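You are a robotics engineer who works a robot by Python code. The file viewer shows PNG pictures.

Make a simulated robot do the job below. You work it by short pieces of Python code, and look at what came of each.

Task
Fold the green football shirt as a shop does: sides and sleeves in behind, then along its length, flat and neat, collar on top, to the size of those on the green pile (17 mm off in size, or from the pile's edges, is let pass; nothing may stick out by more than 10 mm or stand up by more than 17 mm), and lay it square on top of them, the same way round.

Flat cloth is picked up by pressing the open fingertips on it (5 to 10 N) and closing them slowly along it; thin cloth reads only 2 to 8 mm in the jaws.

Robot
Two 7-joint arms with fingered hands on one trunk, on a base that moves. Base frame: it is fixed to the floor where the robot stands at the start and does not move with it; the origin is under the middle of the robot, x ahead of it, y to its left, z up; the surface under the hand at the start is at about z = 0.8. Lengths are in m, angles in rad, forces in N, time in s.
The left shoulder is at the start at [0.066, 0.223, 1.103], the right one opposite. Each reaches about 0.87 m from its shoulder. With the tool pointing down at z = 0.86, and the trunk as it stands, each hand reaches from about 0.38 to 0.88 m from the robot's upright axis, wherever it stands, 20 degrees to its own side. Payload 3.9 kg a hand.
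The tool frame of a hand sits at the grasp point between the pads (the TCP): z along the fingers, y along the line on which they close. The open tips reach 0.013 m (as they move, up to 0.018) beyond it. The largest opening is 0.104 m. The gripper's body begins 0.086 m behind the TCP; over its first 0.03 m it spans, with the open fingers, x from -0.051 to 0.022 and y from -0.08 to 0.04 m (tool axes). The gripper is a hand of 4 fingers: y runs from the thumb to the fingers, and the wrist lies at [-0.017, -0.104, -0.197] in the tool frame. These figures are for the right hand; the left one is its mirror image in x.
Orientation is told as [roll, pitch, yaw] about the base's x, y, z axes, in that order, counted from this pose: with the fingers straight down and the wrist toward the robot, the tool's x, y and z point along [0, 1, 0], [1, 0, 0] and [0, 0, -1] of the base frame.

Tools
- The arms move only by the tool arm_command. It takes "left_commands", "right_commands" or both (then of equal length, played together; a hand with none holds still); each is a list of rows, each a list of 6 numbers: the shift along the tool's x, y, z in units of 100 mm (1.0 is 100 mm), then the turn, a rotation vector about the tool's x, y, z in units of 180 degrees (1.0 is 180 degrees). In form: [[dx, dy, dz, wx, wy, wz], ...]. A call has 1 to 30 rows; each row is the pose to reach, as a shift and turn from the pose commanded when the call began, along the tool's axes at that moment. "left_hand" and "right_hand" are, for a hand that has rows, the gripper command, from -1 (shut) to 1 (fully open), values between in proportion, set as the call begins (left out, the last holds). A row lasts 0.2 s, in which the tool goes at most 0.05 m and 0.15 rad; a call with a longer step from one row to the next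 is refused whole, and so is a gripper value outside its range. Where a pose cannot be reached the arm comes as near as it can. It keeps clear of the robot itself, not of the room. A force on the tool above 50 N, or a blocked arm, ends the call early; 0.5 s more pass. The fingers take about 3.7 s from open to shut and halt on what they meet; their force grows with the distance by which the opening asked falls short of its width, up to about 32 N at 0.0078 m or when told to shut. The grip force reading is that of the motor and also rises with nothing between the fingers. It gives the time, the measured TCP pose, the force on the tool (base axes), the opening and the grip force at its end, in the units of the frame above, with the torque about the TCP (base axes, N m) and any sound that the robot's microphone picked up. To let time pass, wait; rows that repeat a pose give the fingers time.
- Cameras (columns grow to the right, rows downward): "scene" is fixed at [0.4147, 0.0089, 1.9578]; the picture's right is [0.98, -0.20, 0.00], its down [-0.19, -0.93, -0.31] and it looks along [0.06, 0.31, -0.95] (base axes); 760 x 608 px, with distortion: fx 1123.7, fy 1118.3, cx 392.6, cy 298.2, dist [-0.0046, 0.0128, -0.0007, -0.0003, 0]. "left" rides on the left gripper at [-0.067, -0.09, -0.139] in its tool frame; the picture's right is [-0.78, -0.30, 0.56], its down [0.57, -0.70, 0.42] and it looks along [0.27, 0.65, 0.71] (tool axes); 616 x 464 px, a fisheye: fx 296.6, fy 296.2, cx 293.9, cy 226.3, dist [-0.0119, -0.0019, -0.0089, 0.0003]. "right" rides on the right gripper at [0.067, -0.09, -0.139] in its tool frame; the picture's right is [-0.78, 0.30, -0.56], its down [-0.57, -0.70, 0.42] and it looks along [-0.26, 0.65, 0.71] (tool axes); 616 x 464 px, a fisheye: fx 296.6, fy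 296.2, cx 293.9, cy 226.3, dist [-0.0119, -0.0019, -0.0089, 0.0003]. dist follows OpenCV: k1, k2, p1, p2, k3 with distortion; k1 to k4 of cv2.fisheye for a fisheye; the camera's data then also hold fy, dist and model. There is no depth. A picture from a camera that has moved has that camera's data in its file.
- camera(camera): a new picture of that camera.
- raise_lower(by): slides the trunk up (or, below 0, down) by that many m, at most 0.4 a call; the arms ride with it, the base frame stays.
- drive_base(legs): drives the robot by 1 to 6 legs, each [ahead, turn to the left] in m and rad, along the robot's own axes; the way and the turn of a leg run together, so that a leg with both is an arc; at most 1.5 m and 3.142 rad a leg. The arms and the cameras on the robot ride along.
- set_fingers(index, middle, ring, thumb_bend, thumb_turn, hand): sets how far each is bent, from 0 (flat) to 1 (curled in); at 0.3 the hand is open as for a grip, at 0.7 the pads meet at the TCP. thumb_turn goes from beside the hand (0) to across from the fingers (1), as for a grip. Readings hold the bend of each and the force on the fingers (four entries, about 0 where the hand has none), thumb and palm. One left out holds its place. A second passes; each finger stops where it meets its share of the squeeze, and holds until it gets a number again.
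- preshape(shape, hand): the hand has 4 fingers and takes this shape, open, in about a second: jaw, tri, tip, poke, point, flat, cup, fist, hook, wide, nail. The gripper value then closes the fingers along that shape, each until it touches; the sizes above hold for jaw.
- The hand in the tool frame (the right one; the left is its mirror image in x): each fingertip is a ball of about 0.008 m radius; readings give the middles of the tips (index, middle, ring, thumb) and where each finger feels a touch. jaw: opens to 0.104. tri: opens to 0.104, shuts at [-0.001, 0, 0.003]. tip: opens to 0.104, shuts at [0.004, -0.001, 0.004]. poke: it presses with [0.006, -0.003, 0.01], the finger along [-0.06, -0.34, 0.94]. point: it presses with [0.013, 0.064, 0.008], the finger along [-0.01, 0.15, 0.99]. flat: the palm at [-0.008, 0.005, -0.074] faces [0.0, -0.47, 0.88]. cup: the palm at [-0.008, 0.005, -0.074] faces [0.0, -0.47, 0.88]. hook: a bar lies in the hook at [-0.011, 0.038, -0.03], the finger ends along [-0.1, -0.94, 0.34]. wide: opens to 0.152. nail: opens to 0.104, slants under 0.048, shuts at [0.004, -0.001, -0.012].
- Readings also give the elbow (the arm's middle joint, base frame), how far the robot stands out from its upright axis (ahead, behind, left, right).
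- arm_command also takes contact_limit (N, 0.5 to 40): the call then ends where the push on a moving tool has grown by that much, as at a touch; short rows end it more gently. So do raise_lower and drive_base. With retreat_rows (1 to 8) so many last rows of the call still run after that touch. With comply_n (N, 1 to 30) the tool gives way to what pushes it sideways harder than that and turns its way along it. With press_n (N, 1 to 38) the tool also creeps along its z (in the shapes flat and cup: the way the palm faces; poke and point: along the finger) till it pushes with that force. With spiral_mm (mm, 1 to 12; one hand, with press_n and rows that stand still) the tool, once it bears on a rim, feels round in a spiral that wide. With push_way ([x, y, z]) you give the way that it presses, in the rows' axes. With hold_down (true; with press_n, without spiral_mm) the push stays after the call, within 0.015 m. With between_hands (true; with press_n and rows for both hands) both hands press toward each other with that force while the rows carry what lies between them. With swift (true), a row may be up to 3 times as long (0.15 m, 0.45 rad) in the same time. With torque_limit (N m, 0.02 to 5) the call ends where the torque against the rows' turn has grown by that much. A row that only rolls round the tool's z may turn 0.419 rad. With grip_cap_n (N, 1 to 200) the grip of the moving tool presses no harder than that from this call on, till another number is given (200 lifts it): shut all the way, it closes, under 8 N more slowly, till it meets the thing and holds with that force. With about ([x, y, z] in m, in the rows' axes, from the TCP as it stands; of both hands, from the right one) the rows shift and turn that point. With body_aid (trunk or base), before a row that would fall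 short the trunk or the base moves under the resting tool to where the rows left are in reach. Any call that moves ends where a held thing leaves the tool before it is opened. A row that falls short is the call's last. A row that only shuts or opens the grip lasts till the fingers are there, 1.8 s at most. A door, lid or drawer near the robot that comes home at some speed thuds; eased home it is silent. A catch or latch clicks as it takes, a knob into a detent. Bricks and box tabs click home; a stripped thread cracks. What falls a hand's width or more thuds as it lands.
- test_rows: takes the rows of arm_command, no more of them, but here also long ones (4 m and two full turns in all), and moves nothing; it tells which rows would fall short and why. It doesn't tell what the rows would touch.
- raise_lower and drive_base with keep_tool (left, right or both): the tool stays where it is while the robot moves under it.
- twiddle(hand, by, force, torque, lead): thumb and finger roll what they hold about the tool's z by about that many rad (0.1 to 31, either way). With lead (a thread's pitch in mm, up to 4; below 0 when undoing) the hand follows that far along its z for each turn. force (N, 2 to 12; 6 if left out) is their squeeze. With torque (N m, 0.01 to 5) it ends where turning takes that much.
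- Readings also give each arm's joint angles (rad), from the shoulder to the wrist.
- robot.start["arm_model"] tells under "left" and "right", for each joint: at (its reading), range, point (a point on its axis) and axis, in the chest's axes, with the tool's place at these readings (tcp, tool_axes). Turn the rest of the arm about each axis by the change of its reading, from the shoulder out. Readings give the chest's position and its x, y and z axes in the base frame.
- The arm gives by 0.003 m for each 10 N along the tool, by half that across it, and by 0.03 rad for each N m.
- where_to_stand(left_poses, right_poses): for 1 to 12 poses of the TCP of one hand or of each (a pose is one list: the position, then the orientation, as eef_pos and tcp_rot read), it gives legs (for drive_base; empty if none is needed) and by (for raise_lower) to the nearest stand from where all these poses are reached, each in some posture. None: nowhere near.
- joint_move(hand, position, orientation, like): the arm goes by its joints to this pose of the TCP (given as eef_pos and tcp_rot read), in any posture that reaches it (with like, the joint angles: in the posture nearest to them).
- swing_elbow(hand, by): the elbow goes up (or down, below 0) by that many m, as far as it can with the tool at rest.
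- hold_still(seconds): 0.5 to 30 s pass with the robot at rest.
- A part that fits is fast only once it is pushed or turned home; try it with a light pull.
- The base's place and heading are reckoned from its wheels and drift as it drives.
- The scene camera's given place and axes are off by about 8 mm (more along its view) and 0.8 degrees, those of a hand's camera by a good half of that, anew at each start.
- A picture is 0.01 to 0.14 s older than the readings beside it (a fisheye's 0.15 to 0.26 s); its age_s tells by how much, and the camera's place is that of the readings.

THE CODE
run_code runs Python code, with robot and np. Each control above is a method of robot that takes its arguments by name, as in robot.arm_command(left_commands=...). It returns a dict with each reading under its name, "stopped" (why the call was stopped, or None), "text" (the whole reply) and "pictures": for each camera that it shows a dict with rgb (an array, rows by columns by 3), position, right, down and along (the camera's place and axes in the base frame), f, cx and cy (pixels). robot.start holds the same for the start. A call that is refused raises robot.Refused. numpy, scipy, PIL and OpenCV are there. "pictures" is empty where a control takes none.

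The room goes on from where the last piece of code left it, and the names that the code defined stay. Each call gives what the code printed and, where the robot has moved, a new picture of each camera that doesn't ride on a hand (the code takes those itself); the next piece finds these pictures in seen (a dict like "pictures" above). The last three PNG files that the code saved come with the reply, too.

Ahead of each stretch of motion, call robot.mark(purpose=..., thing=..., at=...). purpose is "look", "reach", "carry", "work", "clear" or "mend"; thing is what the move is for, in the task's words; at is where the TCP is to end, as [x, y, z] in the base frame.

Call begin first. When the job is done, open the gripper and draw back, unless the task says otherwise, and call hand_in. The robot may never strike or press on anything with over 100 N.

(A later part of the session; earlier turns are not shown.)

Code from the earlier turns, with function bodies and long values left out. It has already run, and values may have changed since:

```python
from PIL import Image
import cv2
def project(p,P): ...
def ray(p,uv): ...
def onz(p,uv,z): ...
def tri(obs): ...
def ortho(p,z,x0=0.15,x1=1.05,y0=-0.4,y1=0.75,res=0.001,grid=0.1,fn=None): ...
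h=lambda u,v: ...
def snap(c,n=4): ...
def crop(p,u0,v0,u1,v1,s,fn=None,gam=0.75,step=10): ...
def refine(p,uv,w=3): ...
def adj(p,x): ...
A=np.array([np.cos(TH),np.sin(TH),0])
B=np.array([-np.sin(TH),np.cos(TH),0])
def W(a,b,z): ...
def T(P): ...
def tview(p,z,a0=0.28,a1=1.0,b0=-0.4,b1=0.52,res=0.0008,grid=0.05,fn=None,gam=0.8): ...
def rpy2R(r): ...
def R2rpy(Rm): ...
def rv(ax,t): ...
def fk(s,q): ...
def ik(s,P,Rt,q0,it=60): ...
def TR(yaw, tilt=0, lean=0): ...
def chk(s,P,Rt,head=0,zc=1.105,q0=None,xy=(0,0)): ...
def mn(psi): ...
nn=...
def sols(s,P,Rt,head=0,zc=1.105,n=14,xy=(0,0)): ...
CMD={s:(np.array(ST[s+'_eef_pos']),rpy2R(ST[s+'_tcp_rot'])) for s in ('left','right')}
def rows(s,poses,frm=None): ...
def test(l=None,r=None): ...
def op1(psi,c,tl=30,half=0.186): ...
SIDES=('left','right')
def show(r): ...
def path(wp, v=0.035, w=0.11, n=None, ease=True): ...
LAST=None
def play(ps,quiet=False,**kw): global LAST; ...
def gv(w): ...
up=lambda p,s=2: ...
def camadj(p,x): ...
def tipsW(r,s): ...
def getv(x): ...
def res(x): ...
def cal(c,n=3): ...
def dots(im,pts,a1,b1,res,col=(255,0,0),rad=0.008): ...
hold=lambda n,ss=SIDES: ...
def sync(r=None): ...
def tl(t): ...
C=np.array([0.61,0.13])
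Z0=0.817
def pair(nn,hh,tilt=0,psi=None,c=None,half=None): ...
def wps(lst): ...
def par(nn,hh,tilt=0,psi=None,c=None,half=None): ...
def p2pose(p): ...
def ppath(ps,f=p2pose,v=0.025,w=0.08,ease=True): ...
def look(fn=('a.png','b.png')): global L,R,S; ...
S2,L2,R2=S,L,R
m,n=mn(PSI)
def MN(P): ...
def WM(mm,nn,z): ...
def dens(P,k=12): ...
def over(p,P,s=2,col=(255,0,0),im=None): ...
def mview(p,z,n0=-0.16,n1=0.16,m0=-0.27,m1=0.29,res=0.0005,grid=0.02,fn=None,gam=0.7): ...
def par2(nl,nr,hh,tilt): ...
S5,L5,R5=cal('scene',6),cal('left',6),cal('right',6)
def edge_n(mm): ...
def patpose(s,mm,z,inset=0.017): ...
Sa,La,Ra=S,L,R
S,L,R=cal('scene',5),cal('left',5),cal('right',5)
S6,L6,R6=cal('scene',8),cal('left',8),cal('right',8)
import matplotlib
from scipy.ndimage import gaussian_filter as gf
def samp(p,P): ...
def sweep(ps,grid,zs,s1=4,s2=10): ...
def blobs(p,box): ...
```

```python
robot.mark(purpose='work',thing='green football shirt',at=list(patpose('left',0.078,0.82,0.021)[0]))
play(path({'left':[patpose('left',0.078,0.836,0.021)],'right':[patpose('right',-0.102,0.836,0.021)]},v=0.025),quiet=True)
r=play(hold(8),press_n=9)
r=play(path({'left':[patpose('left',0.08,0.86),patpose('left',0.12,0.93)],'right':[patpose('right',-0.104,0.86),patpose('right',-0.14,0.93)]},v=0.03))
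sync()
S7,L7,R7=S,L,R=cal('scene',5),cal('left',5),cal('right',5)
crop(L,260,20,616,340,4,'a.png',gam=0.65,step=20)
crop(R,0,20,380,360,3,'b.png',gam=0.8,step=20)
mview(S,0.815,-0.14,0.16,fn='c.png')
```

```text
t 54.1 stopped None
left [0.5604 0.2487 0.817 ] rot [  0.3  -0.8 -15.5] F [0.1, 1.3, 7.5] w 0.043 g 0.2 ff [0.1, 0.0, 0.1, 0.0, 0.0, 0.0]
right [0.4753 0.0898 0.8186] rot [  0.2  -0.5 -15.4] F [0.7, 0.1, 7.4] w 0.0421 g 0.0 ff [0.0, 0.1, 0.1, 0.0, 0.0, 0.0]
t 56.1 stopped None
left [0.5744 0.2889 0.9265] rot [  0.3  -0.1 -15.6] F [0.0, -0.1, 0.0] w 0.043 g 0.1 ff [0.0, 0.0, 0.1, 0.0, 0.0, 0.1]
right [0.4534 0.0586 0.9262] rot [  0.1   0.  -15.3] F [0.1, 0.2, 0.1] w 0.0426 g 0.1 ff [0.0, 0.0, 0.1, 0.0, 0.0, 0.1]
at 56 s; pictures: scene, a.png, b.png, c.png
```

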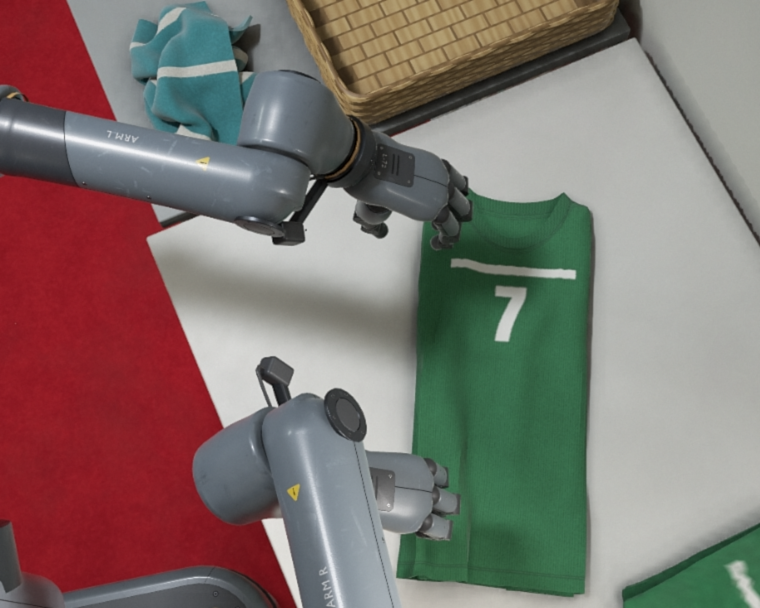

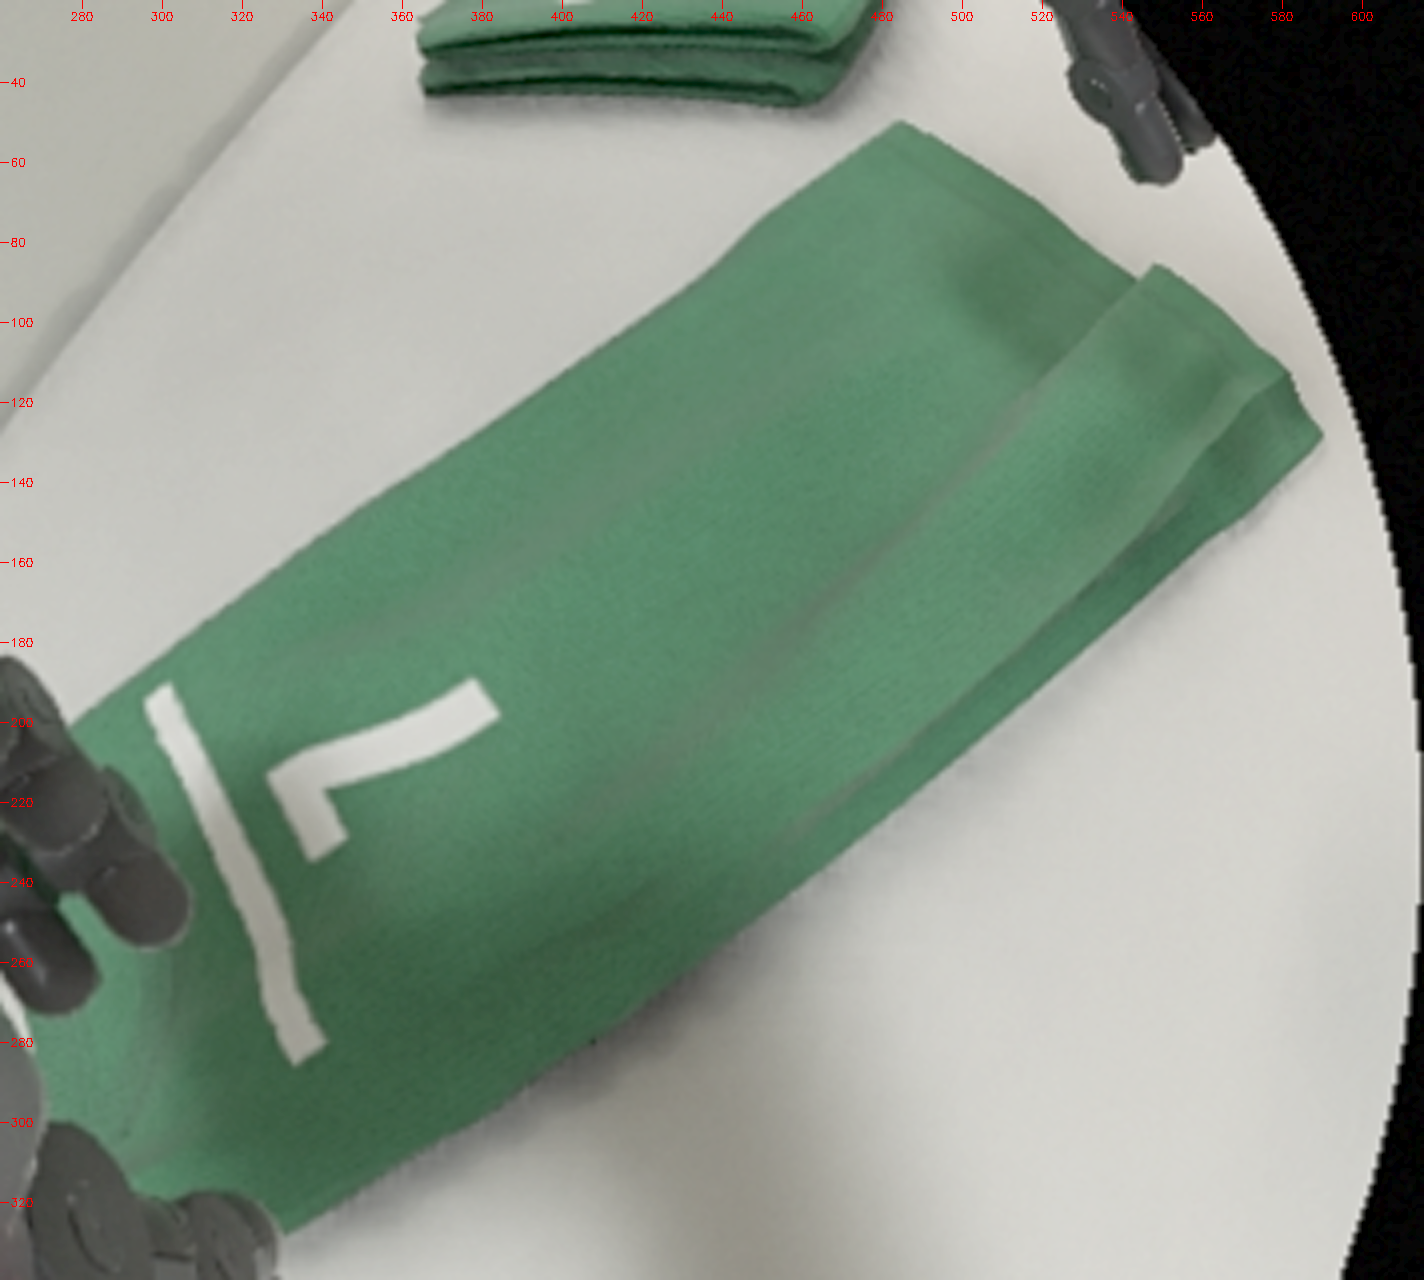

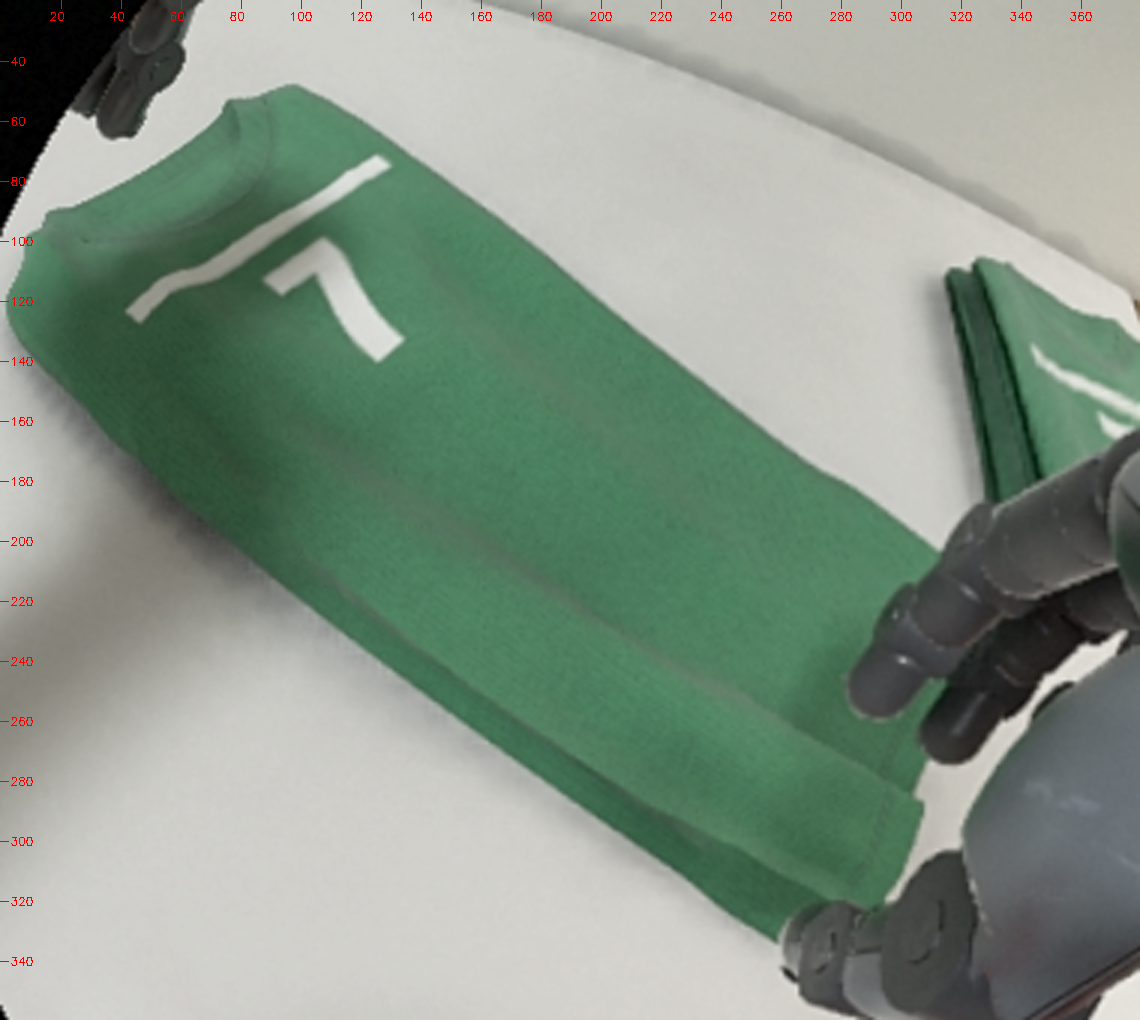

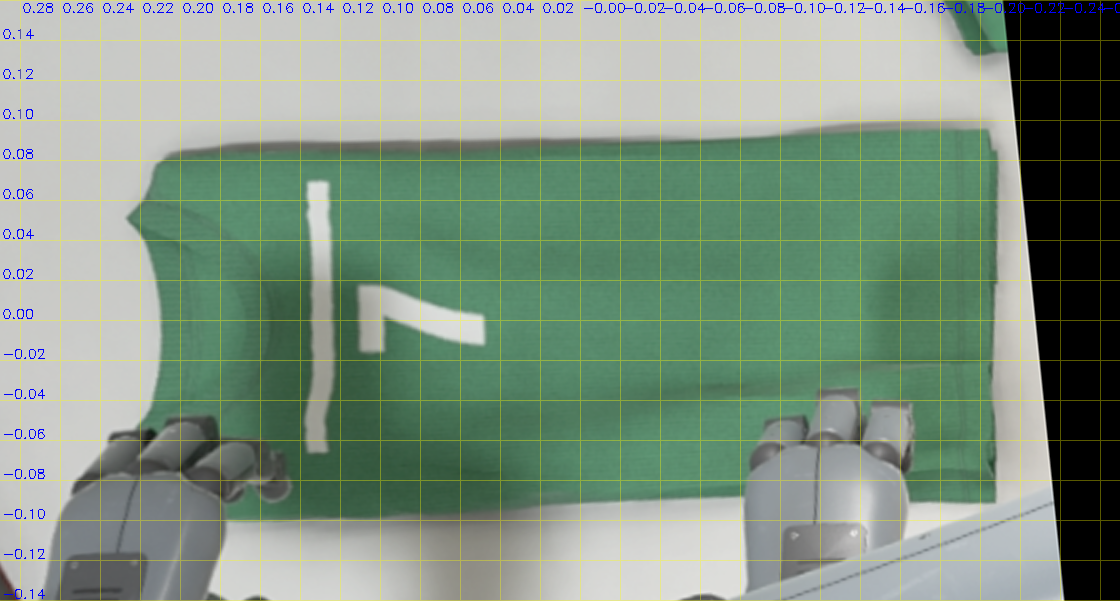

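```python
for nme,o in {'step':[(L7,(548.5,85.5)),(R7,(307,287)),(S7,(467,582))],'bar near':[(L7,(337,283)),(R7,(44,125)),(S7,(451,263))],'7foot':[(L7,(381,193.5)),(R7,(130,136.5)),(S7,(502,340.5))]}.items():
    X,e=tri(o);print(nme,MN(X).round(4),np.round(e,4))
PSI2=62.3;LEAN=8;H2=0.0715
C2=C+(-0.002)*m+(-0.0035)*n
def f3(p):
    # p: a,b,z,psi,tilt,half
    mm_,nn_=mn(p[3])
    return {s:(W(*(p[:2]-sg*p[5]*nn_),p[2]),TR(p[3],p[4],sg*LEAN)) for s,sg in (('left',1),('right',-1))}
keys={'grip':np.r_[C2,0.818,PSI2,3,H2],'up':np.r_[C2+0.05*m,1.07,PSI2,10,H2],'far':np.r_[0.85,-0.199,1.05,0,30,H2],'end':np.r_[0.62,-0.199,0.865,0,40,H2]}
for k,p in keys.items():
    for head in ((0,12,25,35) if k in('grip','up') else (-10,0,12)):
        o=f3(p)
        for s in SIDES:
            b=sols(s,*o[s],head,n=20)
            b=b.get(-1.0)
            print(k,head,s,None if b is None else (round(b[0],2),b[1].round(2),b[2][3].round(2)))
o=f3(keys['grip'])
print(robot.where_to_stand(left_poses=[list(o['left'][0])+list(R2rpy(o['left'][1]))],right_poses=[list(o['right'][0])+list(R2rpy(o['right'][1]))])['text'])
print(LAST['left_joint angles'],LAST['right_joint angles'],LAST['chest position'])
```

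```text
step [-0.2047 -0.021   0.8195] [0.0017 0.0021 0.0008]
bar near [ 0.1287 -0.0665  0.8216] [0.0016 0.0013 0.0009]
7foot [ 0.0472 -0.0051  0.8193] [0.0015 0.0012 0.0008]
grip 0 left (np.float64(0.2), array([ 1.21,  1.34, -1.6 ,  2.31,  0.83, -1.71,  2.69]), array([0.25, 0.46, 0.02]))
grip 0 right None
grip 12 left (np.float64(0.19), array([ 1.13,  0.99, -1.42,  2.12,  0.74, -1.82,  2.53]), array([ 0.31,  0.4 , -0.04]))
grip 12 right (np.float64(0.78), array([ 1.42,  0.38, -1.37,  1.  ,  1.87, -0.77, -0.33]), array([ 0.38, -0.22, -0.03]))
grip 25 left (np.float64(0.14), array([ 0.36, -0.26, -0.49,  1.59, -0.74, -1.76,  1.33]), array([ 0.19,  0.13, -0.25]))
grip 25 right (np.float64(1.11), array([ 1.06,  0.73, -1.02,  1.4 ,  1.47, -0.88, -0.1 ]), array([ 0.33, -0.35, -0.08]))
grip 35 left (np.float64(0.19), array([ 0.57, -0.16, -0.75,  1.47, -0.43, -1.82,  1.52]), array([ 0.23,  0.14, -0.23]))
grip 35 right (np.float64(0.92), array([ 0.73,  0.86, -0.64,  1.59,  1.28, -1.02, -0.05]), array([ 0.27, -0.41, -0.12]))
up 0 left (np.float64(0.14), array([-0.41,  2.42,  0.65,  2.2 ,  1.54, -1.59,  2.3 ]), array([0.15, 0.41, 0.21]))
up 0 right None
up 12 left (np.float64(0.35), array([ 2.25,  1.21, -1.98,  2.15,  1.4 , -1.65,  2.34]), array([0.25, 0.38, 0.2 ]))
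up 12 right (np.float64(0.62), array([ 1.62,  0.21, -0.72,  0.75,  1.54, -1.2 , -0.29]), array([ 0.38, -0.16,  0.04]))
up 25 left (np.float64(0.05), array([ 1.69,  0.86, -1.3 ,  1.92,  1.09, -1.95,  2.17]), array([0.35, 0.33, 0.09]))
up 25 right (np.float64(0.93), array([ 1.49,  0.75, -0.95,  1.25,  1.71, -1.08, -0.05]), array([ 0.36, -0.32,  0.04]))
up 35 left (np.float64(0.07), array([ 1.69,  0.58, -1.25,  1.72,  0.99, -1.93,  2.06]), array([0.37, 0.25, 0.08]))
up 35 right (np.float64(0.59), array([ 1.09,  0.72, -0.34,  1.47,  1.27, -1.42,  0.02]), array([ 0.34, -0.35, -0.06]))
far -10 left (np.float64(0.95), array([ 1.28,  0.8 , -1.06,  1.27,  0.38, -1.05,  1.37]), array([ 0.35,  0.35, -0.01]))
far -10 right None
far 0 left (np.float64(0.88), array([ 1.43,  0.48, -1.14,  0.98,  0.41, -0.94,  1.33]), array([ 0.38,  0.25, -0.01]))
far 0 right (np.float64(0.75), array([ 1.67,  0.57, -1.63,  0.79,  1.43, -0.33,  0.66]), array([ 0.38, -0.26,  0.06]))
far 12 left None
far 12 right (np.float64(1.13), array([ 1.2 ,  0.9 , -0.9 ,  1.16,  0.86, -0.63,  0.69]), array([ 0.33, -0.38, -0.02]))
end -10 left (np.float64(0.54), array([ 0.7 ,  0.81, -1.19,  1.93, -0.42, -1.46,  1.81]), array([ 0.26,  0.39, -0.15]))
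end -10 right (np.float64(0.84), array([ 0.61,  0.69, -0.91,  1.67, -0.24, -0.43,  1.31]), array([ 0.26, -0.37, -0.18]))
end 0 left (np.float64(0.74), array([ 0.57,  0.42, -1.  ,  1.73, -0.61, -1.27,  1.53]), array([ 0.25,  0.3 , -0.22]))
end 0 right (np.float64(0.73), array([ 0.68,  1.11, -1.11,  1.78, -0.56, -0.48,  1.97]), array([ 0.23, -0.45, -0.1 ]))
end 12 left (np.float64(0.7), array([ 0.86,  0.3 , -1.26,  1.56, -0.47, -1.25,  1.68]), array([ 0.31,  0.25, -0.18]))
end 12 right (np.float64(0.59), array([ 0.16,  1.22, -0.62,  1.93, -0.55, -0.47,  1.85]), array([ 0.13, -0.49, -0.11]))
legs: [[0.0, 0.464], [0.1677, 0.0], [0.0, -0.464]]
by: 0.0
[-0.438, 1.567, 0.433, 2.136, 1.471, -0.935, 0.206] [1.88, 0.309, -1.44, 1.593, -1.883, 1.613, -1.206] [-0.0, 0.0002, 1.1046]
at 56 s; pictures: scene
```

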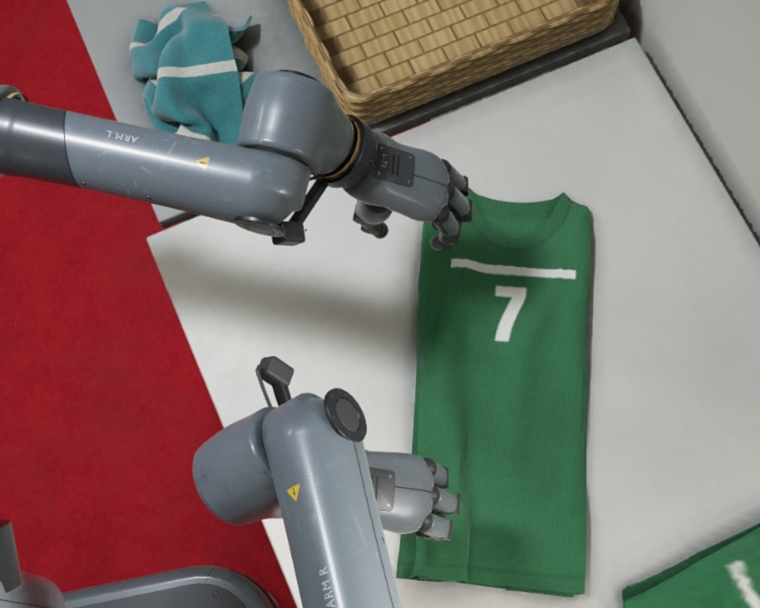

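```python
m2,n2=mn(PSI2)
def kp(d,hh,tilt=3,psi=PSI2): return np.r_[C2+d*m2,Z0+hh,psi,tilt,H2]
def track(s,ks,head,zc,q0):
    out=[];q=q0
    for k in ks:
        q,e,mg,pts=chk(s,*f3(k)[s],head,zc,q);out.append((e,mg.min(),mg.argmin()+1,q,pts))
    return out
ks=[kp(0,0),kp(-0.05,0.045),kp(-0.12,0.05),kp(-0.2,0.055),kp(-0.12,0.13),kp(-0.12,0.26),np.r_[0.62,-0.06,1.08,35,15,H2],np.r_[0.72,-0.16,1.08,10,25,H2]]
q0={'left':np.array([1.13,0.99,-1.42,2.12,0.74,-1.82,2.53]),'right':np.array([1.3,0.5,-1.2,1.2,1.7,-0.8,-0.2])}
for head in (12,20,30):
    for zc in (1.105,1.2,1.3):
        print(head,zc)
        for s in SIDES:
            print('  ',s,[f'{o[1]:.2f}j{o[2]}'+(f'!{o[0]*1000:.0f}' if o[0]>0.002 else '') for o in track(s,ks,head,zc,q0[s])])
```

```text
12 1.105
   left ['0.19j6', '0.09j6', '0.10j6', '0.05j7!36', '0.15j7', '0.28j6', '0.46j6', '0.83j3']
   right ['0.75j2', '0.99j2', '0.90j4', '0.68j4', '0.88j4', '0.73j6', '0.74j4', '0.79j4']
12 1.2
   left ['0.29j6', '0.11j6', '0.05j6', '0.05j7!13', '0.11j6', '0.18j6', '0.40j6', '0.83j6']
   right ['0.55j2', '0.88j2', '1.01j4', '0.78j4', '0.92j4', '0.87j6', '0.68j4', '0.78j4']
12 1.3
   left ['0.44j6', '0.23j6', '0.09j6', '0.05j6', '0.05j6', '0.05j2!22', '0.22j2', '0.36j2']
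   right ['0.17j4!37', '0.05j1!1211', '0.05j5!673', '0.05j3!1304', '0.05j7!307', '0.05j7!229', '0.05j7!134', '0.25j7']
20 1.105
   left ['0.21j6', '0.12j6', '0.12j6', '0.05j7!12', '0.22j7', '0.33j6', '0.52j6', '0.76j2']
   right ['1.03j2', '0.98j4', '0.75j4', '0.55j4', '0.73j4', '0.76j6', '0.62j4', '0.67j4']
20 1.2
   left ['0.31j6', '0.14j6', '0.05j6', '0.05j6', '0.13j6', '0.20j6', '0.45j6', '0.71j2']
   right ['0.88j2', '1.10j4', '0.85j4', '0.65j4', '0.76j4', '0.74j4', '0.55j4', '0.66j4']
20 1.3
   left ['0.47j6', '0.27j6', '0.13j6', '0.05j6', '0.05j6', '0.05j2!26', '0.20j2', '0.28j2']
   right ['0.33j4', '0.89j2', '1.07j4', '0.85j4', '0.90j4', '0.75j4', '0.60j4', '0.75j4']
30 1.105
   left ['0.26j6', '0.16j6', '0.15j6', '0.16j7', '0.31j6', '0.30j6', '0.55j6', '0.48j2']
   right ['0.99j4', '0.78j4', '0.58j4', '0.42j4', '0.57j4', '0.67j4', '0.50j4', '0.55j4']
30 1.2
   left ['0.37j6', '0.19j6', '0.08j6', '0.05j6', '0.12j6', '0.19j6', '0.49j6', '0.43j2']
   right ['1.16j4', '0.89j4', '0.68j4', '0.51j4', '0.59j4', '0.58j4', '0.42j4', '0.57j4']
30 1.3
   left ['0.54j6', '0.33j6', '0.21j6', '0.11j6', '0.05j6!2', '0.05j2!32', '0.16j2', '0.13j2']
   right ['0.97j4', '1.11j4', '0.88j4', '0.70j4', '0.71j4', '0.57j4', '0.45j4', '0.69j4']
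at 56 s; pictures: none, as the robot has not moved
```

```python
for tilt,dpsi in ((-8,0),(-15,0),(0,8),(-8,8)):
  ks=[kp(0,0),kp(-0.05,0.045,tilt/2),kp(-0.12,0.05,tilt,PSI2-dpsi/2),kp(-0.2,0.055,tilt,PSI2-dpsi),kp(-0.12,0.13,tilt/2,PSI2-dpsi),kp(-0.12,0.26,3,PSI2-dpsi-5),np.r_[0.62,-0.06,1.08,35,15,H2]]
  for head in (15,25):
    for zc in (1.105,1.17):
        print(tilt,dpsi,head,zc,*[[f'{o[1]:.2f}j{o[2]}'+(f'!{o[0]*1000:.0f}' if o[0]>0.002 else '') for o in track(s,ks,head,zc,q0[s])] for s in ('left',)])
def segd(a0,a1,b0,b1):
    t=np.linspace(0,1,30)[:,None]; return np.linalg.norm((a0+t*(a1-a0))[:,None]-(b0+t*(b1-b0))[None],axis=2).min()
ol=track('left',ks,20,1.105,q0['left']);orr=track('right',ks,20,1.105,q0['right'])
for a_,b_ in zip(ol,orr): print(a_[3].round(2),b_[3].round(2),a_[4][3].round(2),a_[4][5].round(2),b_[4][3].round(2),b_[4][5].round(2),round(segd(a_[4][3],a_[4][5],b_[4][3],b_[4][5]),3))
```

```text
-8 0 15 1.105 ['0.20j6', '0.18j6', '0.20j6', '0.06j7', '0.23j7', '0.25j6', '0.44j6']
-8 0 15 1.17 ['0.26j6', '0.19j6', '0.15j6', '0.09j6', '0.15j6', '0.19j6', '0.40j6']
-8 0 25 1.105 ['0.23j6', '0.21j6', '0.23j6', '0.16j7', '0.32j6', '0.29j6', '0.50j6']
-8 0 25 1.17 ['0.30j6', '0.22j6', '0.18j6', '0.13j6', '0.18j6', '0.23j6', '0.46j6']
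-15 0 15 1.105 ['0.20j6', '0.22j6', '0.28j6', '0.11j7', '0.26j7', '0.23j6', '0.43j6']
-15 0 15 1.17 ['0.26j6', '0.23j6', '0.23j6', '0.17j6', '0.17j6', '0.18j6', '0.40j6']
-15 0 25 1.105 ['0.23j6', '0.24j6', '0.30j6', '0.20j7', '0.32j6', '0.28j6', '0.49j6']
-15 0 25 1.17 ['0.30j6', '0.26j6', '0.26j6', '0.21j6', '0.21j6', '0.22j6', '0.46j6']
0 8 15 1.105 ['0.20j6', '0.14j6', '0.15j6', '0.14j7', '0.26j4', '0.28j6', '0.41j6']
0 8 15 1.17 ['0.26j6', '0.14j6', '0.08j6', '0.06j6', '0.16j6', '0.21j6', '0.36j6']
0 8 25 1.105 ['0.23j6', '0.17j6', '0.19j6', '0.23j6', '0.32j6', '0.33j6', '0.47j6']
0 8 25 1.17 ['0.30j6', '0.18j6', '0.13j6', '0.11j6', '0.19j6', '0.24j6', '0.43j6']
-8 8 15 1.105 ['0.20j6', '0.18j6', '0.23j6', '0.21j7', '0.27j4', '0.26j6', '0.40j6']
-8 8 15 1.17 ['0.26j6', '0.19j6', '0.18j6', '0.14j6', '0.19j6', '0.20j6', '0.36j6']
-8 8 25 1.105 ['0.23j6', '0.21j6', '0.26j6', '0.29j6', '0.34j6', '0.32j6', '0.47j6']
-8 8 25 1.17 ['0.30j6', '0.22j6', '0.22j6', '0.19j6', '0.23j6', '0.24j6', '0.42j6']
[ 1.22  0.79 -1.47  1.99  0.74 -1.79  2.47] [ 1.23  0.63 -1.2   1.27  1.62 -0.81 -0.16] [ 0.34  0.35 -0.04] [ 0.46  0.02 -0.1 ] [ 0.36 -0.31 -0.05] [ 0.65 -0.11 -0.1 ] 0.217
[ 1.33  0.79 -1.41  2.08  0.98 -1.81  2.55] [ 1.27  0.78 -1.17  1.45  1.62 -0.98 -0.05] [ 0.35  0.34 -0.01] [ 0.44  0.   -0.04] [ 0.35 -0.34 -0.02] [ 0.63 -0.13 -0.04] 0.22
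[ 1.44  0.71 -1.45  2.12  1.1  -1.76  2.63] [ 1.2   1.   -1.15  1.71  1.59 -1.02  0.07] [0.36 0.31 0.01] [ 0.41 -0.03 -0.03] [ 0.32 -0.4  -0.01] [ 0.59 -0.18 -0.03] 0.226
[ 1.59  0.55 -1.51  2.1   1.2  -1.74  2.75] [ 1.08  1.29 -1.09  1.97  1.62 -0.98  0.12] [0.38 0.26 0.04] [ 0.37 -0.09 -0.03] [ 0.25 -0.46  0.  ] [ 0.53 -0.25 -0.03] 0.227
[ 1.77  0.8  -1.53  2.17  1.33 -1.69  2.58] [ 1.24  1.1  -1.03  1.81  1.63 -1.07  0.18] [0.35 0.31 0.11] [ 0.4  -0.03  0.04] [ 0.3  -0.42  0.01] [ 0.57 -0.19  0.04] 0.229
[ 2.11  0.89 -1.52  2.13  1.54 -1.71  2.37] [ 1.36  1.21 -0.89  1.86  1.72 -1.15  0.3 ] [0.31 0.3  0.19] [ 0.39 -0.04  0.16] [ 0.29 -0.43  0.05] [ 0.54 -0.21  0.16] 0.231
[ 2.12  0.62 -1.64  1.85  1.25 -1.57  2.16] [ 1.16  1.44 -0.82  1.9   1.62 -0.87  0.34] [0.33 0.23 0.19] [ 0.42 -0.11  0.13] [ 0.23 -0.47  0.05] [ 0.53 -0.31  0.13] 0.231
at 56 s; pictures: none, as the robot has not moved
```

```python
HEAD=22
Rz=rv([0,0,1],-np.radians(HEAD))
Pg,Rg=f3(kp(0,0.13))['right']
Pr,Rr_=Rz@Pg,Rz@Rg
qg,e,mg,pts=chk('right',Pr,Rr_,0,1.105,q0['right']);print(qg.round(2),e,Pr.round(3))
qs=np.array(LAST['right_joint angles'])
for u in np.linspace(0,1,11):
    p,Rm,pts,_=fk('right',qs+u*(qg-qs));p=p+[0,0,1.105]
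    print(round(u,1),p.round(2),'cam',(p+Rm@[0.067,-0.09,-0.139]).round(2),'wr',(pts[5]+[0,0,1.105]).round(2))
print(CMD['left'][0])
```

```text
[ 1.38  0.79 -1.12  1.4   1.7  -0.97 -0.04] 1.471106434870556e-05 [ 0.676 -0.014  0.947]
0.0 [0.43 0.16 0.92] cam [0.36 0.24 1.06] wr [0.32 0.17 1.12]
0.1 [0.36 0.21 0.93] cam [0.37 0.25 1.11] wr [0.34 0.16 1.15]
0.2 [0.33 0.26 0.99] cam [0.4  0.24 1.15] wr [0.37 0.15 1.18]
0.3 [0.34 0.31 1.09] cam [0.45 0.21 1.19] wr [0.4  0.13 1.2 ]
0.4 [0.41 0.32 1.18] cam [0.51 0.17 1.2 ] wr [0.44 0.1  1.22]
0.5 [0.52 0.29 1.24] cam [0.57 0.12 1.19] wr [0.49 0.07 1.23]
0.6 [0.64 0.23 1.24] cam [0.6  0.07 1.16] wr [0.53 0.03 1.23]
0.7 [0.73 0.15 1.18] cam [0.61 0.03 1.13] wr [ 0.57 -0.01  1.22]
0.8 [0.76 0.08 1.1 ] cam [ 0.6  -0.01  1.1 ] wr [ 0.61 -0.05  1.19]
0.9 [0.74 0.02 1.01] cam [ 0.59 -0.04  1.09] wr [ 0.63 -0.09  1.16]
1.0 [ 0.68 -0.01  0.95] cam [ 0.58 -0.06  1.09] wr [ 0.64 -0.13  1.13]
[0.4977 0.407  0.9265]
at 56 s; pictures: none, as the robot has not moved
```

```python
Pm=np.array([0.56,-0.04,0.97]);Rm_=TR(-5)
qm,e,mg,_=chk('right',Pm,Rm_,0,1.105,qs);print(qm.round(2),e,mg.min())
for u in np.linspace(0,1,6):
    p,Rm,pts,_=fk('right',qm+u*(qg-qm));p=p+[0,0,1.105]
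    print(round(u,1),p.round(2),'cam',(p+Rm@[0.067,-0.09,-0.139]).round(2))
robot.mark(purpose='reach',thing='green football shirt',at=list(Pg))
r=play(path({'right':[(Pm,Rm_)]},v=0.045),right_hand=gv(0.045))
print(r['right_joint angles'])
try:
    r=robot.joint_move(hand='right',position=list(Pr),orientation=list(R2rpy(Rr_)),like=list(qg));LAST=r;sync();show(r);print(r['right_joint angles'],r['right_elbow'])
except robot.Refused as ex: print('refused',ex)
```

```text
[ 1.74  1.07 -1.48  1.8  -1.81  1.13 -2.06] 1.929630169600547e-05 0.7099605298017775
0.0 [ 0.56 -0.04  0.97] cam [0.46 0.01 1.11]
0.2 [0.51 0.12 1.07] cam [0.5  0.04 1.23]
0.4 [0.59 0.14 1.24] cam [ 0.6  -0.03  1.27]
0.6 [0.74 0.05 1.25] cam [ 0.66 -0.1   1.19]
0.8 [ 0.79 -0.03  1.09] cam [ 0.62 -0.1   1.1 ]
1.0 [ 0.68 -0.01  0.95] cam [ 0.58 -0.06  1.09]
t 57.9 stopped None
left [0.5745 0.2889 0.9261] rot [  0.3  -0.1 -15.6] F [-0.1, -0.2, 0.0] w 0.043 g 0.1 ff [0.0, 0.1, 0.0, 0.1, 0.0, 0.1]
right [ 0.5387 -0.1612  0.9703] rot [0.  0.  7.4] F [0.1, 0.0, 0.0] w 0.0444 g 0.1 ff [0.1, 0.0, 0.0, 0.1, 0.1, 0.0]
[1.705, 1.07, -1.436, 1.805, -1.836, 1.15, -2.065]
t 62.5 stopped None
left [0.5748 0.2886 0.9262] rot [  0.3  -0.1 -15.6] F [0.0, -0.1, 0.0] w 0.043 g 0.1 ff [0.0, 0.0, 0.0, 0.1, 0.0, 0.0]
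right [ 0.6566 -0.161   0.9472] rot [ 8.1 -3.1 53.1] F [0.2, 0.1, -0.2] w 0.0445 g 0.1 ff [0.0, 0.0, 0.0, 0.1, 0.1, 0.0]
[1.335, 0.771, -1.063, 1.407, 1.656, -0.998, -0.047] [0.3548, -0.336, 1.1029]
at 63 s; pictures: scene
```

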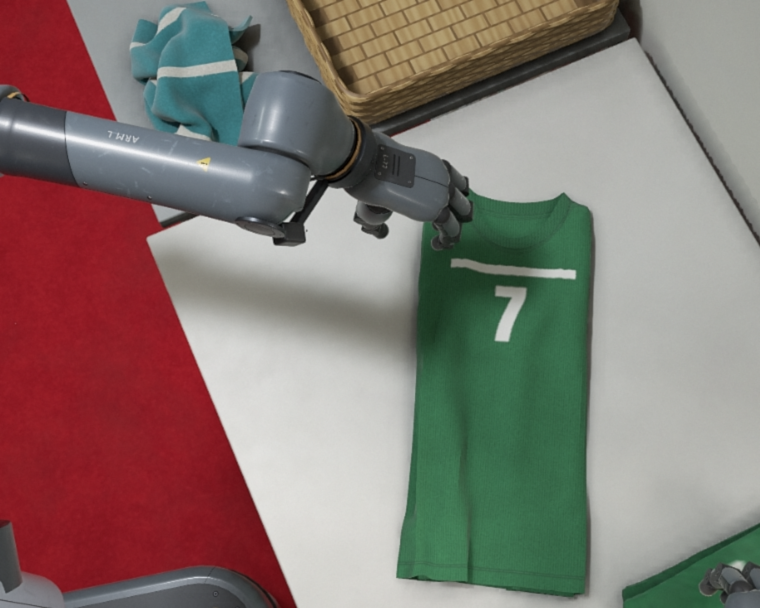

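```python
S8,L8,R8=cal('scene',5),cal('left',5),cal('right',5)
Image.fromarray((255*(up(R8)/255.)**0.8).astype(np.uint8)).save('a.png')
Image.fromarray(np.hstack([tview(c,0.84,0.58,0.86,-0.33,-0.06,0.0004,grid=0.02) for c in (R8,R2)])).save('b.png')
crop(Ra,330,45,470,195,8,'c.png',gam=0.55)
```

```text
at 63 s; pictures: a.png, b.png, c.png
```

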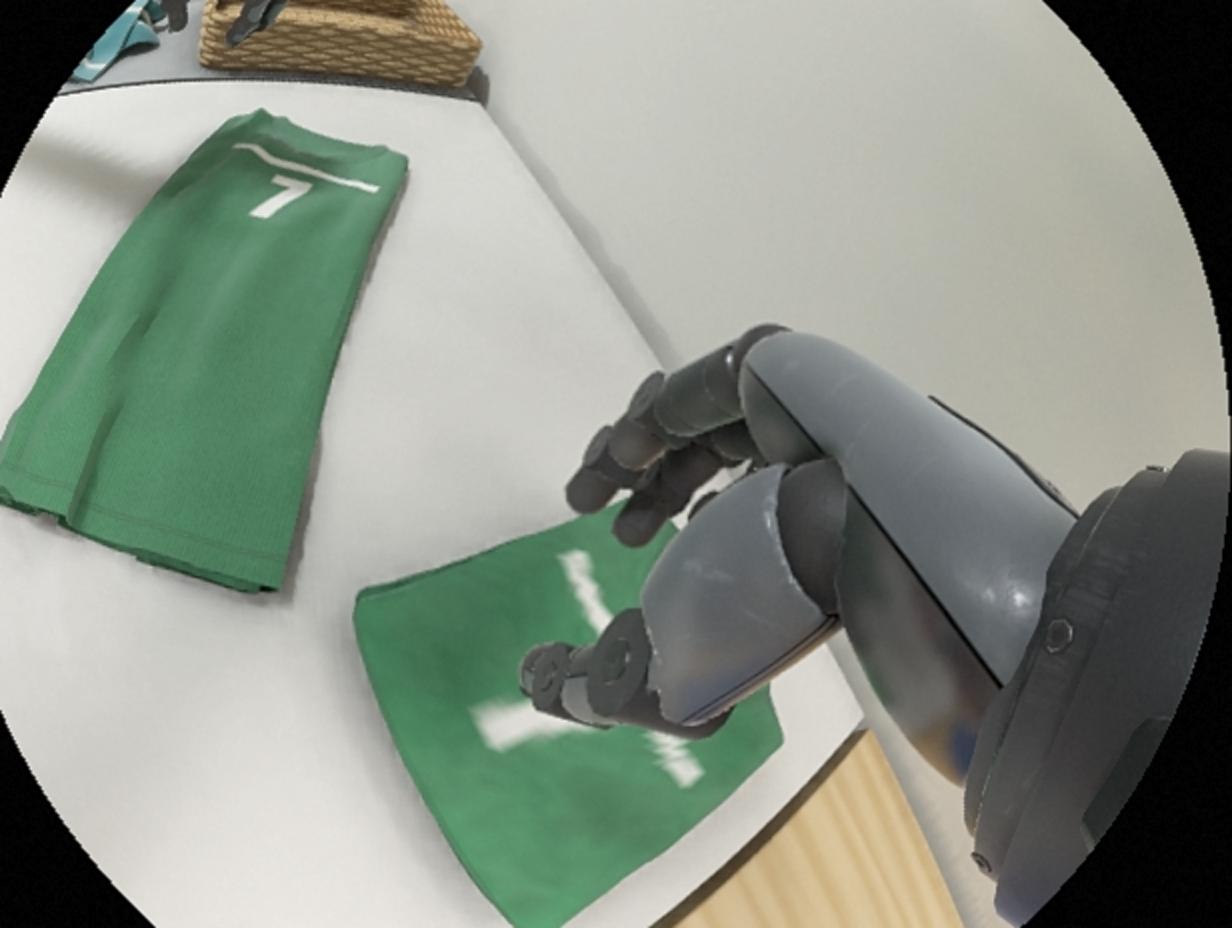

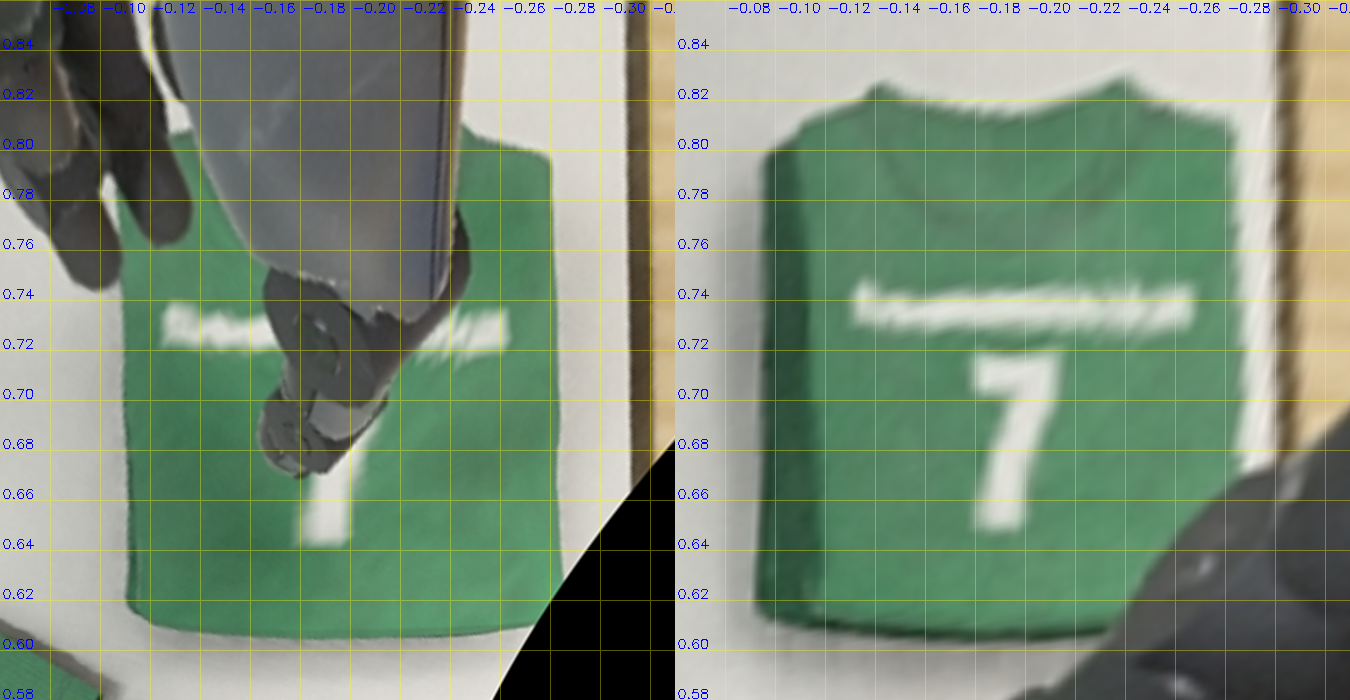

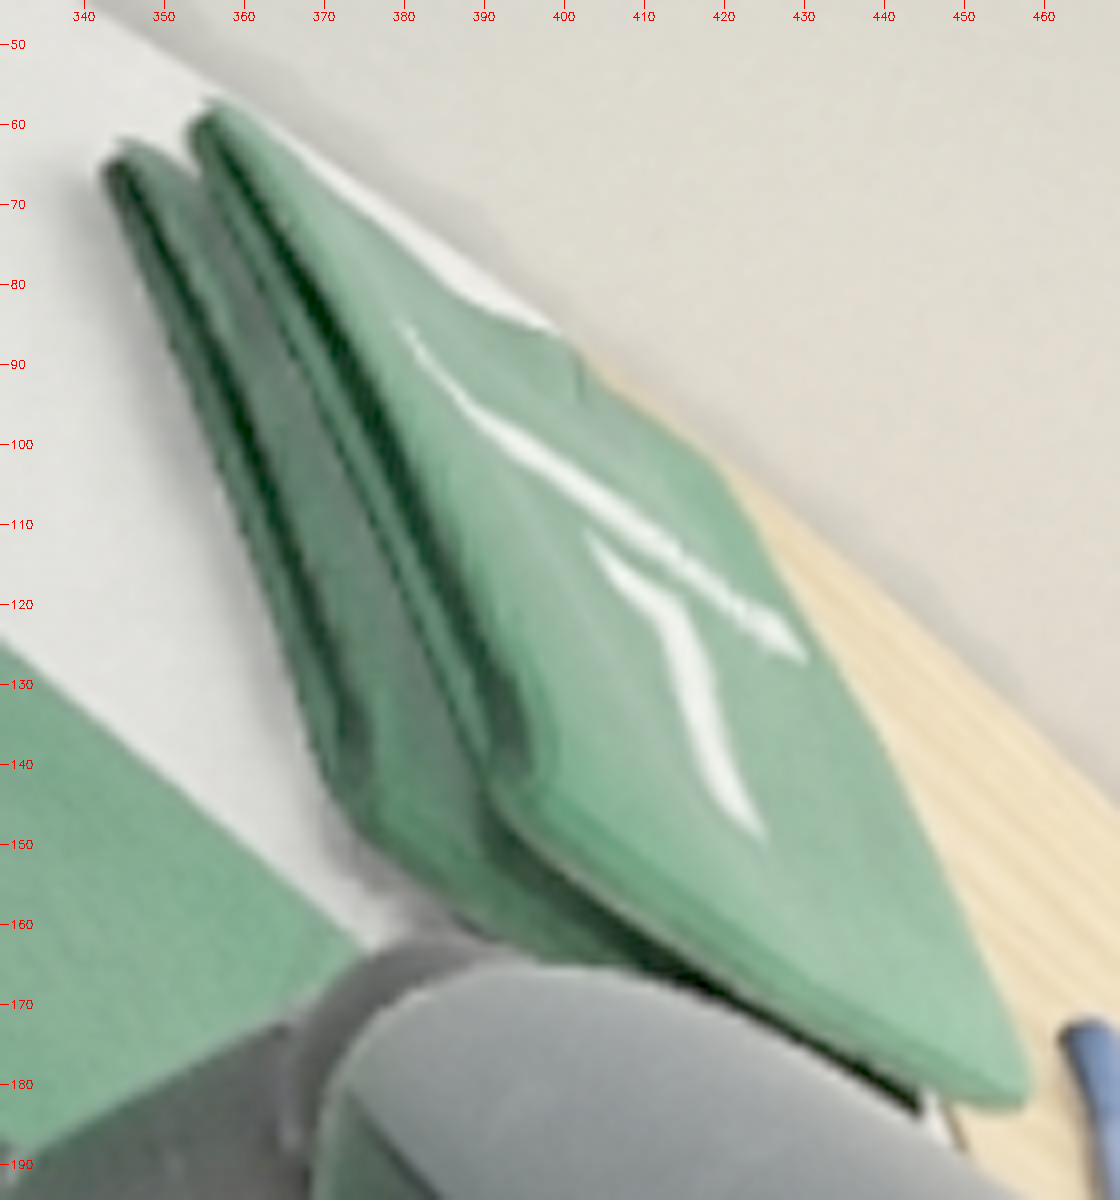

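```python
robot.mark(purpose='reach',thing='green football shirt',at=list(Pg))
r=robot.drive_base(legs=[[0,float(np.radians(HEAD))]],keep_tool='left');LAST=r;sync();show(r)
print(r['robot x, y, heading'],r['chest position'],r['chest axes'],r['left_joint angles'],r['left_elbow'])
hov=f3(kp(0,0.04))
lp=[(W(0.53,0.24,0.935),TR(15,0,4)),(W(0.535,0.19,0.91),TR(45,2,8)),hov['left']]
rp=[(Pg,Rg),(Pg-[0,0,0.03],Rg),hov['right']]
ks=[kp(0,0),kp(-0.05,0.045,-4),kp(-0.12,0.05,-8,PSI2-3),kp(-0.2,0.055,-8,PSI2-6),kp(-0.12,0.13,-4,PSI2-6),kp(-0.12,0.26,3,PSI2-12),np.r_[0.62,-0.06,1.08,35,15,H2],np.r_[0.68,-0.15,1.08,10,25,H2]]
w=wps([f3(k) for k in ks])
print(tl(test(lp+w['left'],rp+w['right'])))
```

```text
t 64.3 stopped None
left [0.5753 0.2881 0.9257] rot [  0.2   0.2 -15.4] F [0.0, -0.1, 0.0] w 0.043 g 0.1 ff [0.0, 0.0, 0.0, 0.0, 0.0, 0.0]
right [ 0.6648 -0.1245  0.9468] rot [ 7.9 -2.9 56.1] F [0.3, 0.2, -0.2] w 0.0445 g 0.0 ff [0.0, 0.1, 0.1, 0.1, 0.0, 0.0]
[-0.0026, 0.0004, 0.055] [0.0003, 0.0002, 1.1045] [[0.9984, 0.0561, -0.0002], [-0.0561, 0.9984, -0.0001], [0.0002, 0.0001, 1.0]] [-0.298, 1.785, 0.225, 2.108, 1.58, -0.773, 0.237] [0.0577, 0.5099, 1.163]
every row is in reach
at 64 s; pictures: scene
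```

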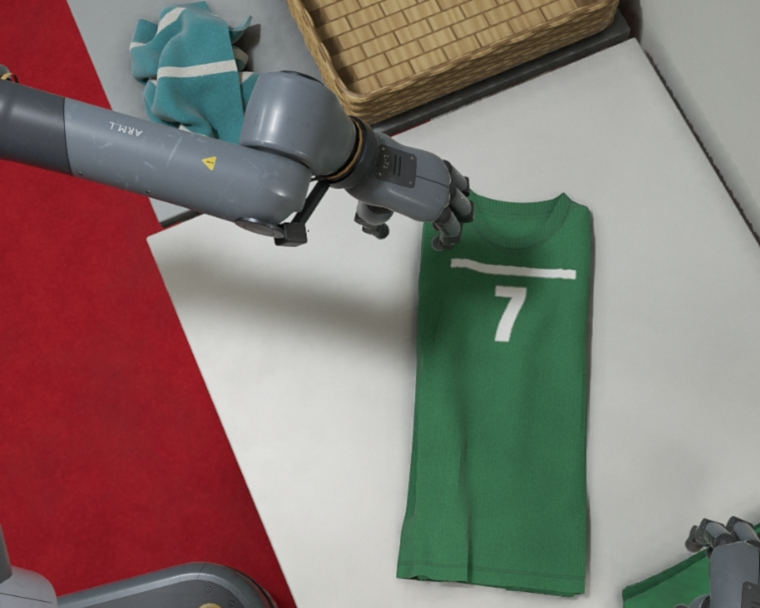

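```python
print(r['text'])
for head in (3,10,15):
    for s in SIDES:
        print(head,s,[f'{o[1]:.2f}j{o[2]}'+(f'!{o[0]*1000:.0f}' if o[0]>0.002 else '') for o in track(s,ks,head,1.105,q0[s])],track(s,ks[:1],head,1.105,q0[s])[0][3].round(2))
```

```text
t: 64.3
left_eef_pos: [0.4988, 0.4064, 0.9257]
left_tcp_rot: [0.003, 0.004, -0.269]
left_contact_force: [0.0, -0.1, 0.0]
left_wrist_torque: [0.02, 0.0, 0.01]
left_gripper_width: 0.043
left_grip_force: 0.1
left_shape: jaw
left_bend: [0.54, 0.54, 0.54, 0.53, 1.0]
left_finger forces: [0.0, 0.0, 0.0, 0.0, 0.0, 0.0]
left_fingertips: [[-0.0087, 0.0297, 0.0036], [0.0115, 0.0291, 0.0039], [0.0319, 0.0294, 0.0005], [0.0001, -0.03, 0.0027]]
left_joint angles: [-0.298, 1.785, 0.225, 2.108, 1.58, -0.773, 0.237]
left_elbow: [0.0577, 0.5099, 1.163]
right_eef_pos: [0.676, 0.0232, 0.9468]
right_tcp_rot: [0.138, -0.05, 0.979]
right_contact_force: [0.3, 0.2, -0.2]
right_wrist_torque: [-0.01, 0.04, 0.01]
right_gripper_width: 0.0445
right_grip_force: 0.0
right_shape: jaw
right_bend: [0.53, 0.53, 0.53, 0.53, 1.0]
right_finger forces: [0.0, 0.1, 0.1, 0.1, 0.0, 0.0]
right_fingertips: [[0.0095, 0.0305, 0.0042], [-0.0112, 0.0295, 0.0046], [-0.0323, 0.0301, -0.0001], [0.0003, -0.0312, 0.0029]]
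right_joint angles: [1.333, 0.77, -1.059, 1.407, 1.646, -1.004, -0.04]
right_elbow: [0.3739, -0.316, 1.1011]
trunk travel left (down, up): [-0.554, 0.386]
robot x, y, heading: [-0.0026, 0.0004, 0.055]
stands out: [0.75, 0.24, 0.58, 0.41]
chest position: [0.0003, 0.0002, 1.1045]
chest axes: [[0.9984, 0.0561, -0.0002], [-0.0561, 0.9984, -0.0001], [0.0002, 0.0001, 1.0]]
cut short: leg 1
3 left ['0.20j6', '0.17j4', '0.14j4', '0.08j7', '0.09j4', '0.15j4', '0.30j6', '0.62j4'] [ 1.02  1.23 -1.39  2.26  0.75 -1.81  2.6 ]
3 right ['0.26j2!3', '0.55j2', '0.80j6', '0.79j6', '0.77j6', '0.73j6', '0.91j4', '0.76j4'] [ 1.46 -0.14 -0.89  0.36  1.6  -0.99 -0.66]
10 left ['0.19j6', '0.17j6', '0.21j6', '0.13j7', '0.20j4', '0.22j6', '0.37j6', '0.73j6'] [ 1.11  1.04 -1.43  2.15  0.75 -1.82  2.55]
10 right ['0.67j2', '0.85j2', '0.92j6', '0.74j4', '0.87j6', '0.82j6', '0.77j4', '0.64j4'] [ 1.33  0.27 -1.16  0.92  1.67 -0.88 -0.35]
15 left ['0.20j6', '0.18j6', '0.22j6', '0.17j7', '0.28j4', '0.26j6', '0.41j6', '0.77j6'] [ 1.17  0.91 -1.45  2.07  0.75 -1.81  2.51]
15 right ['0.86j2', '0.99j6', '0.92j4', '0.65j4', '0.82j4', '0.75j4', '0.69j4', '0.56j4'] [ 1.28  0.46 -1.18  1.12  1.64 -0.84 -0.24]
at 64 s; pictures: none, as the robot has not moved
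```

```python
dturn=np.radians(13)
Rb=rv([0,0,1],-dturn)
hi=f3(kp(0,0.10))
tl_=(Rb@hi['left'][0],Rb@hi['left'][1]);tr_=(Rb@hi['right'][0],Rb@hi['right'][1])
ps=path({'left':[tl_],'right':[tr_]},v=0.045,w=0.115)
print(len(ps['left']),tl(test(ps['left'],ps['right'])))
robot.mark(purpose='reach',thing='green football shirt',at=list(hi['left'][0]))
r=play(ps,left_hand=gv(0.046))
print(r['left_joint angles'],r['right_joint angles'])
```

```text
15 every row is in reach
t 68.0 stopped None
left [0.5659 0.0372 0.9165] rot [-8.  -3.3 62. ] F [0.1, -0.2, 0.0] w 0.0456 g 0.0 ff [0.1, 0.0, 0.0, 0.0, 0.0, 0.1]
right [ 0.6741 -0.0561  0.9166] rot [ 8.1 -3.  61.6] F [0.1, 0.2, -0.2] w 0.0445 g 0.1 ff [0.1, 0.0, 0.0, 0.0, 0.0, 0.0]
[1.189, 0.908, -1.196, 2.124, 0.843, -2.007, 2.377] [1.354, 0.569, -1.082, 1.251, 1.632, -0.984, -0.119]
at 68 s; pictures: scene
```

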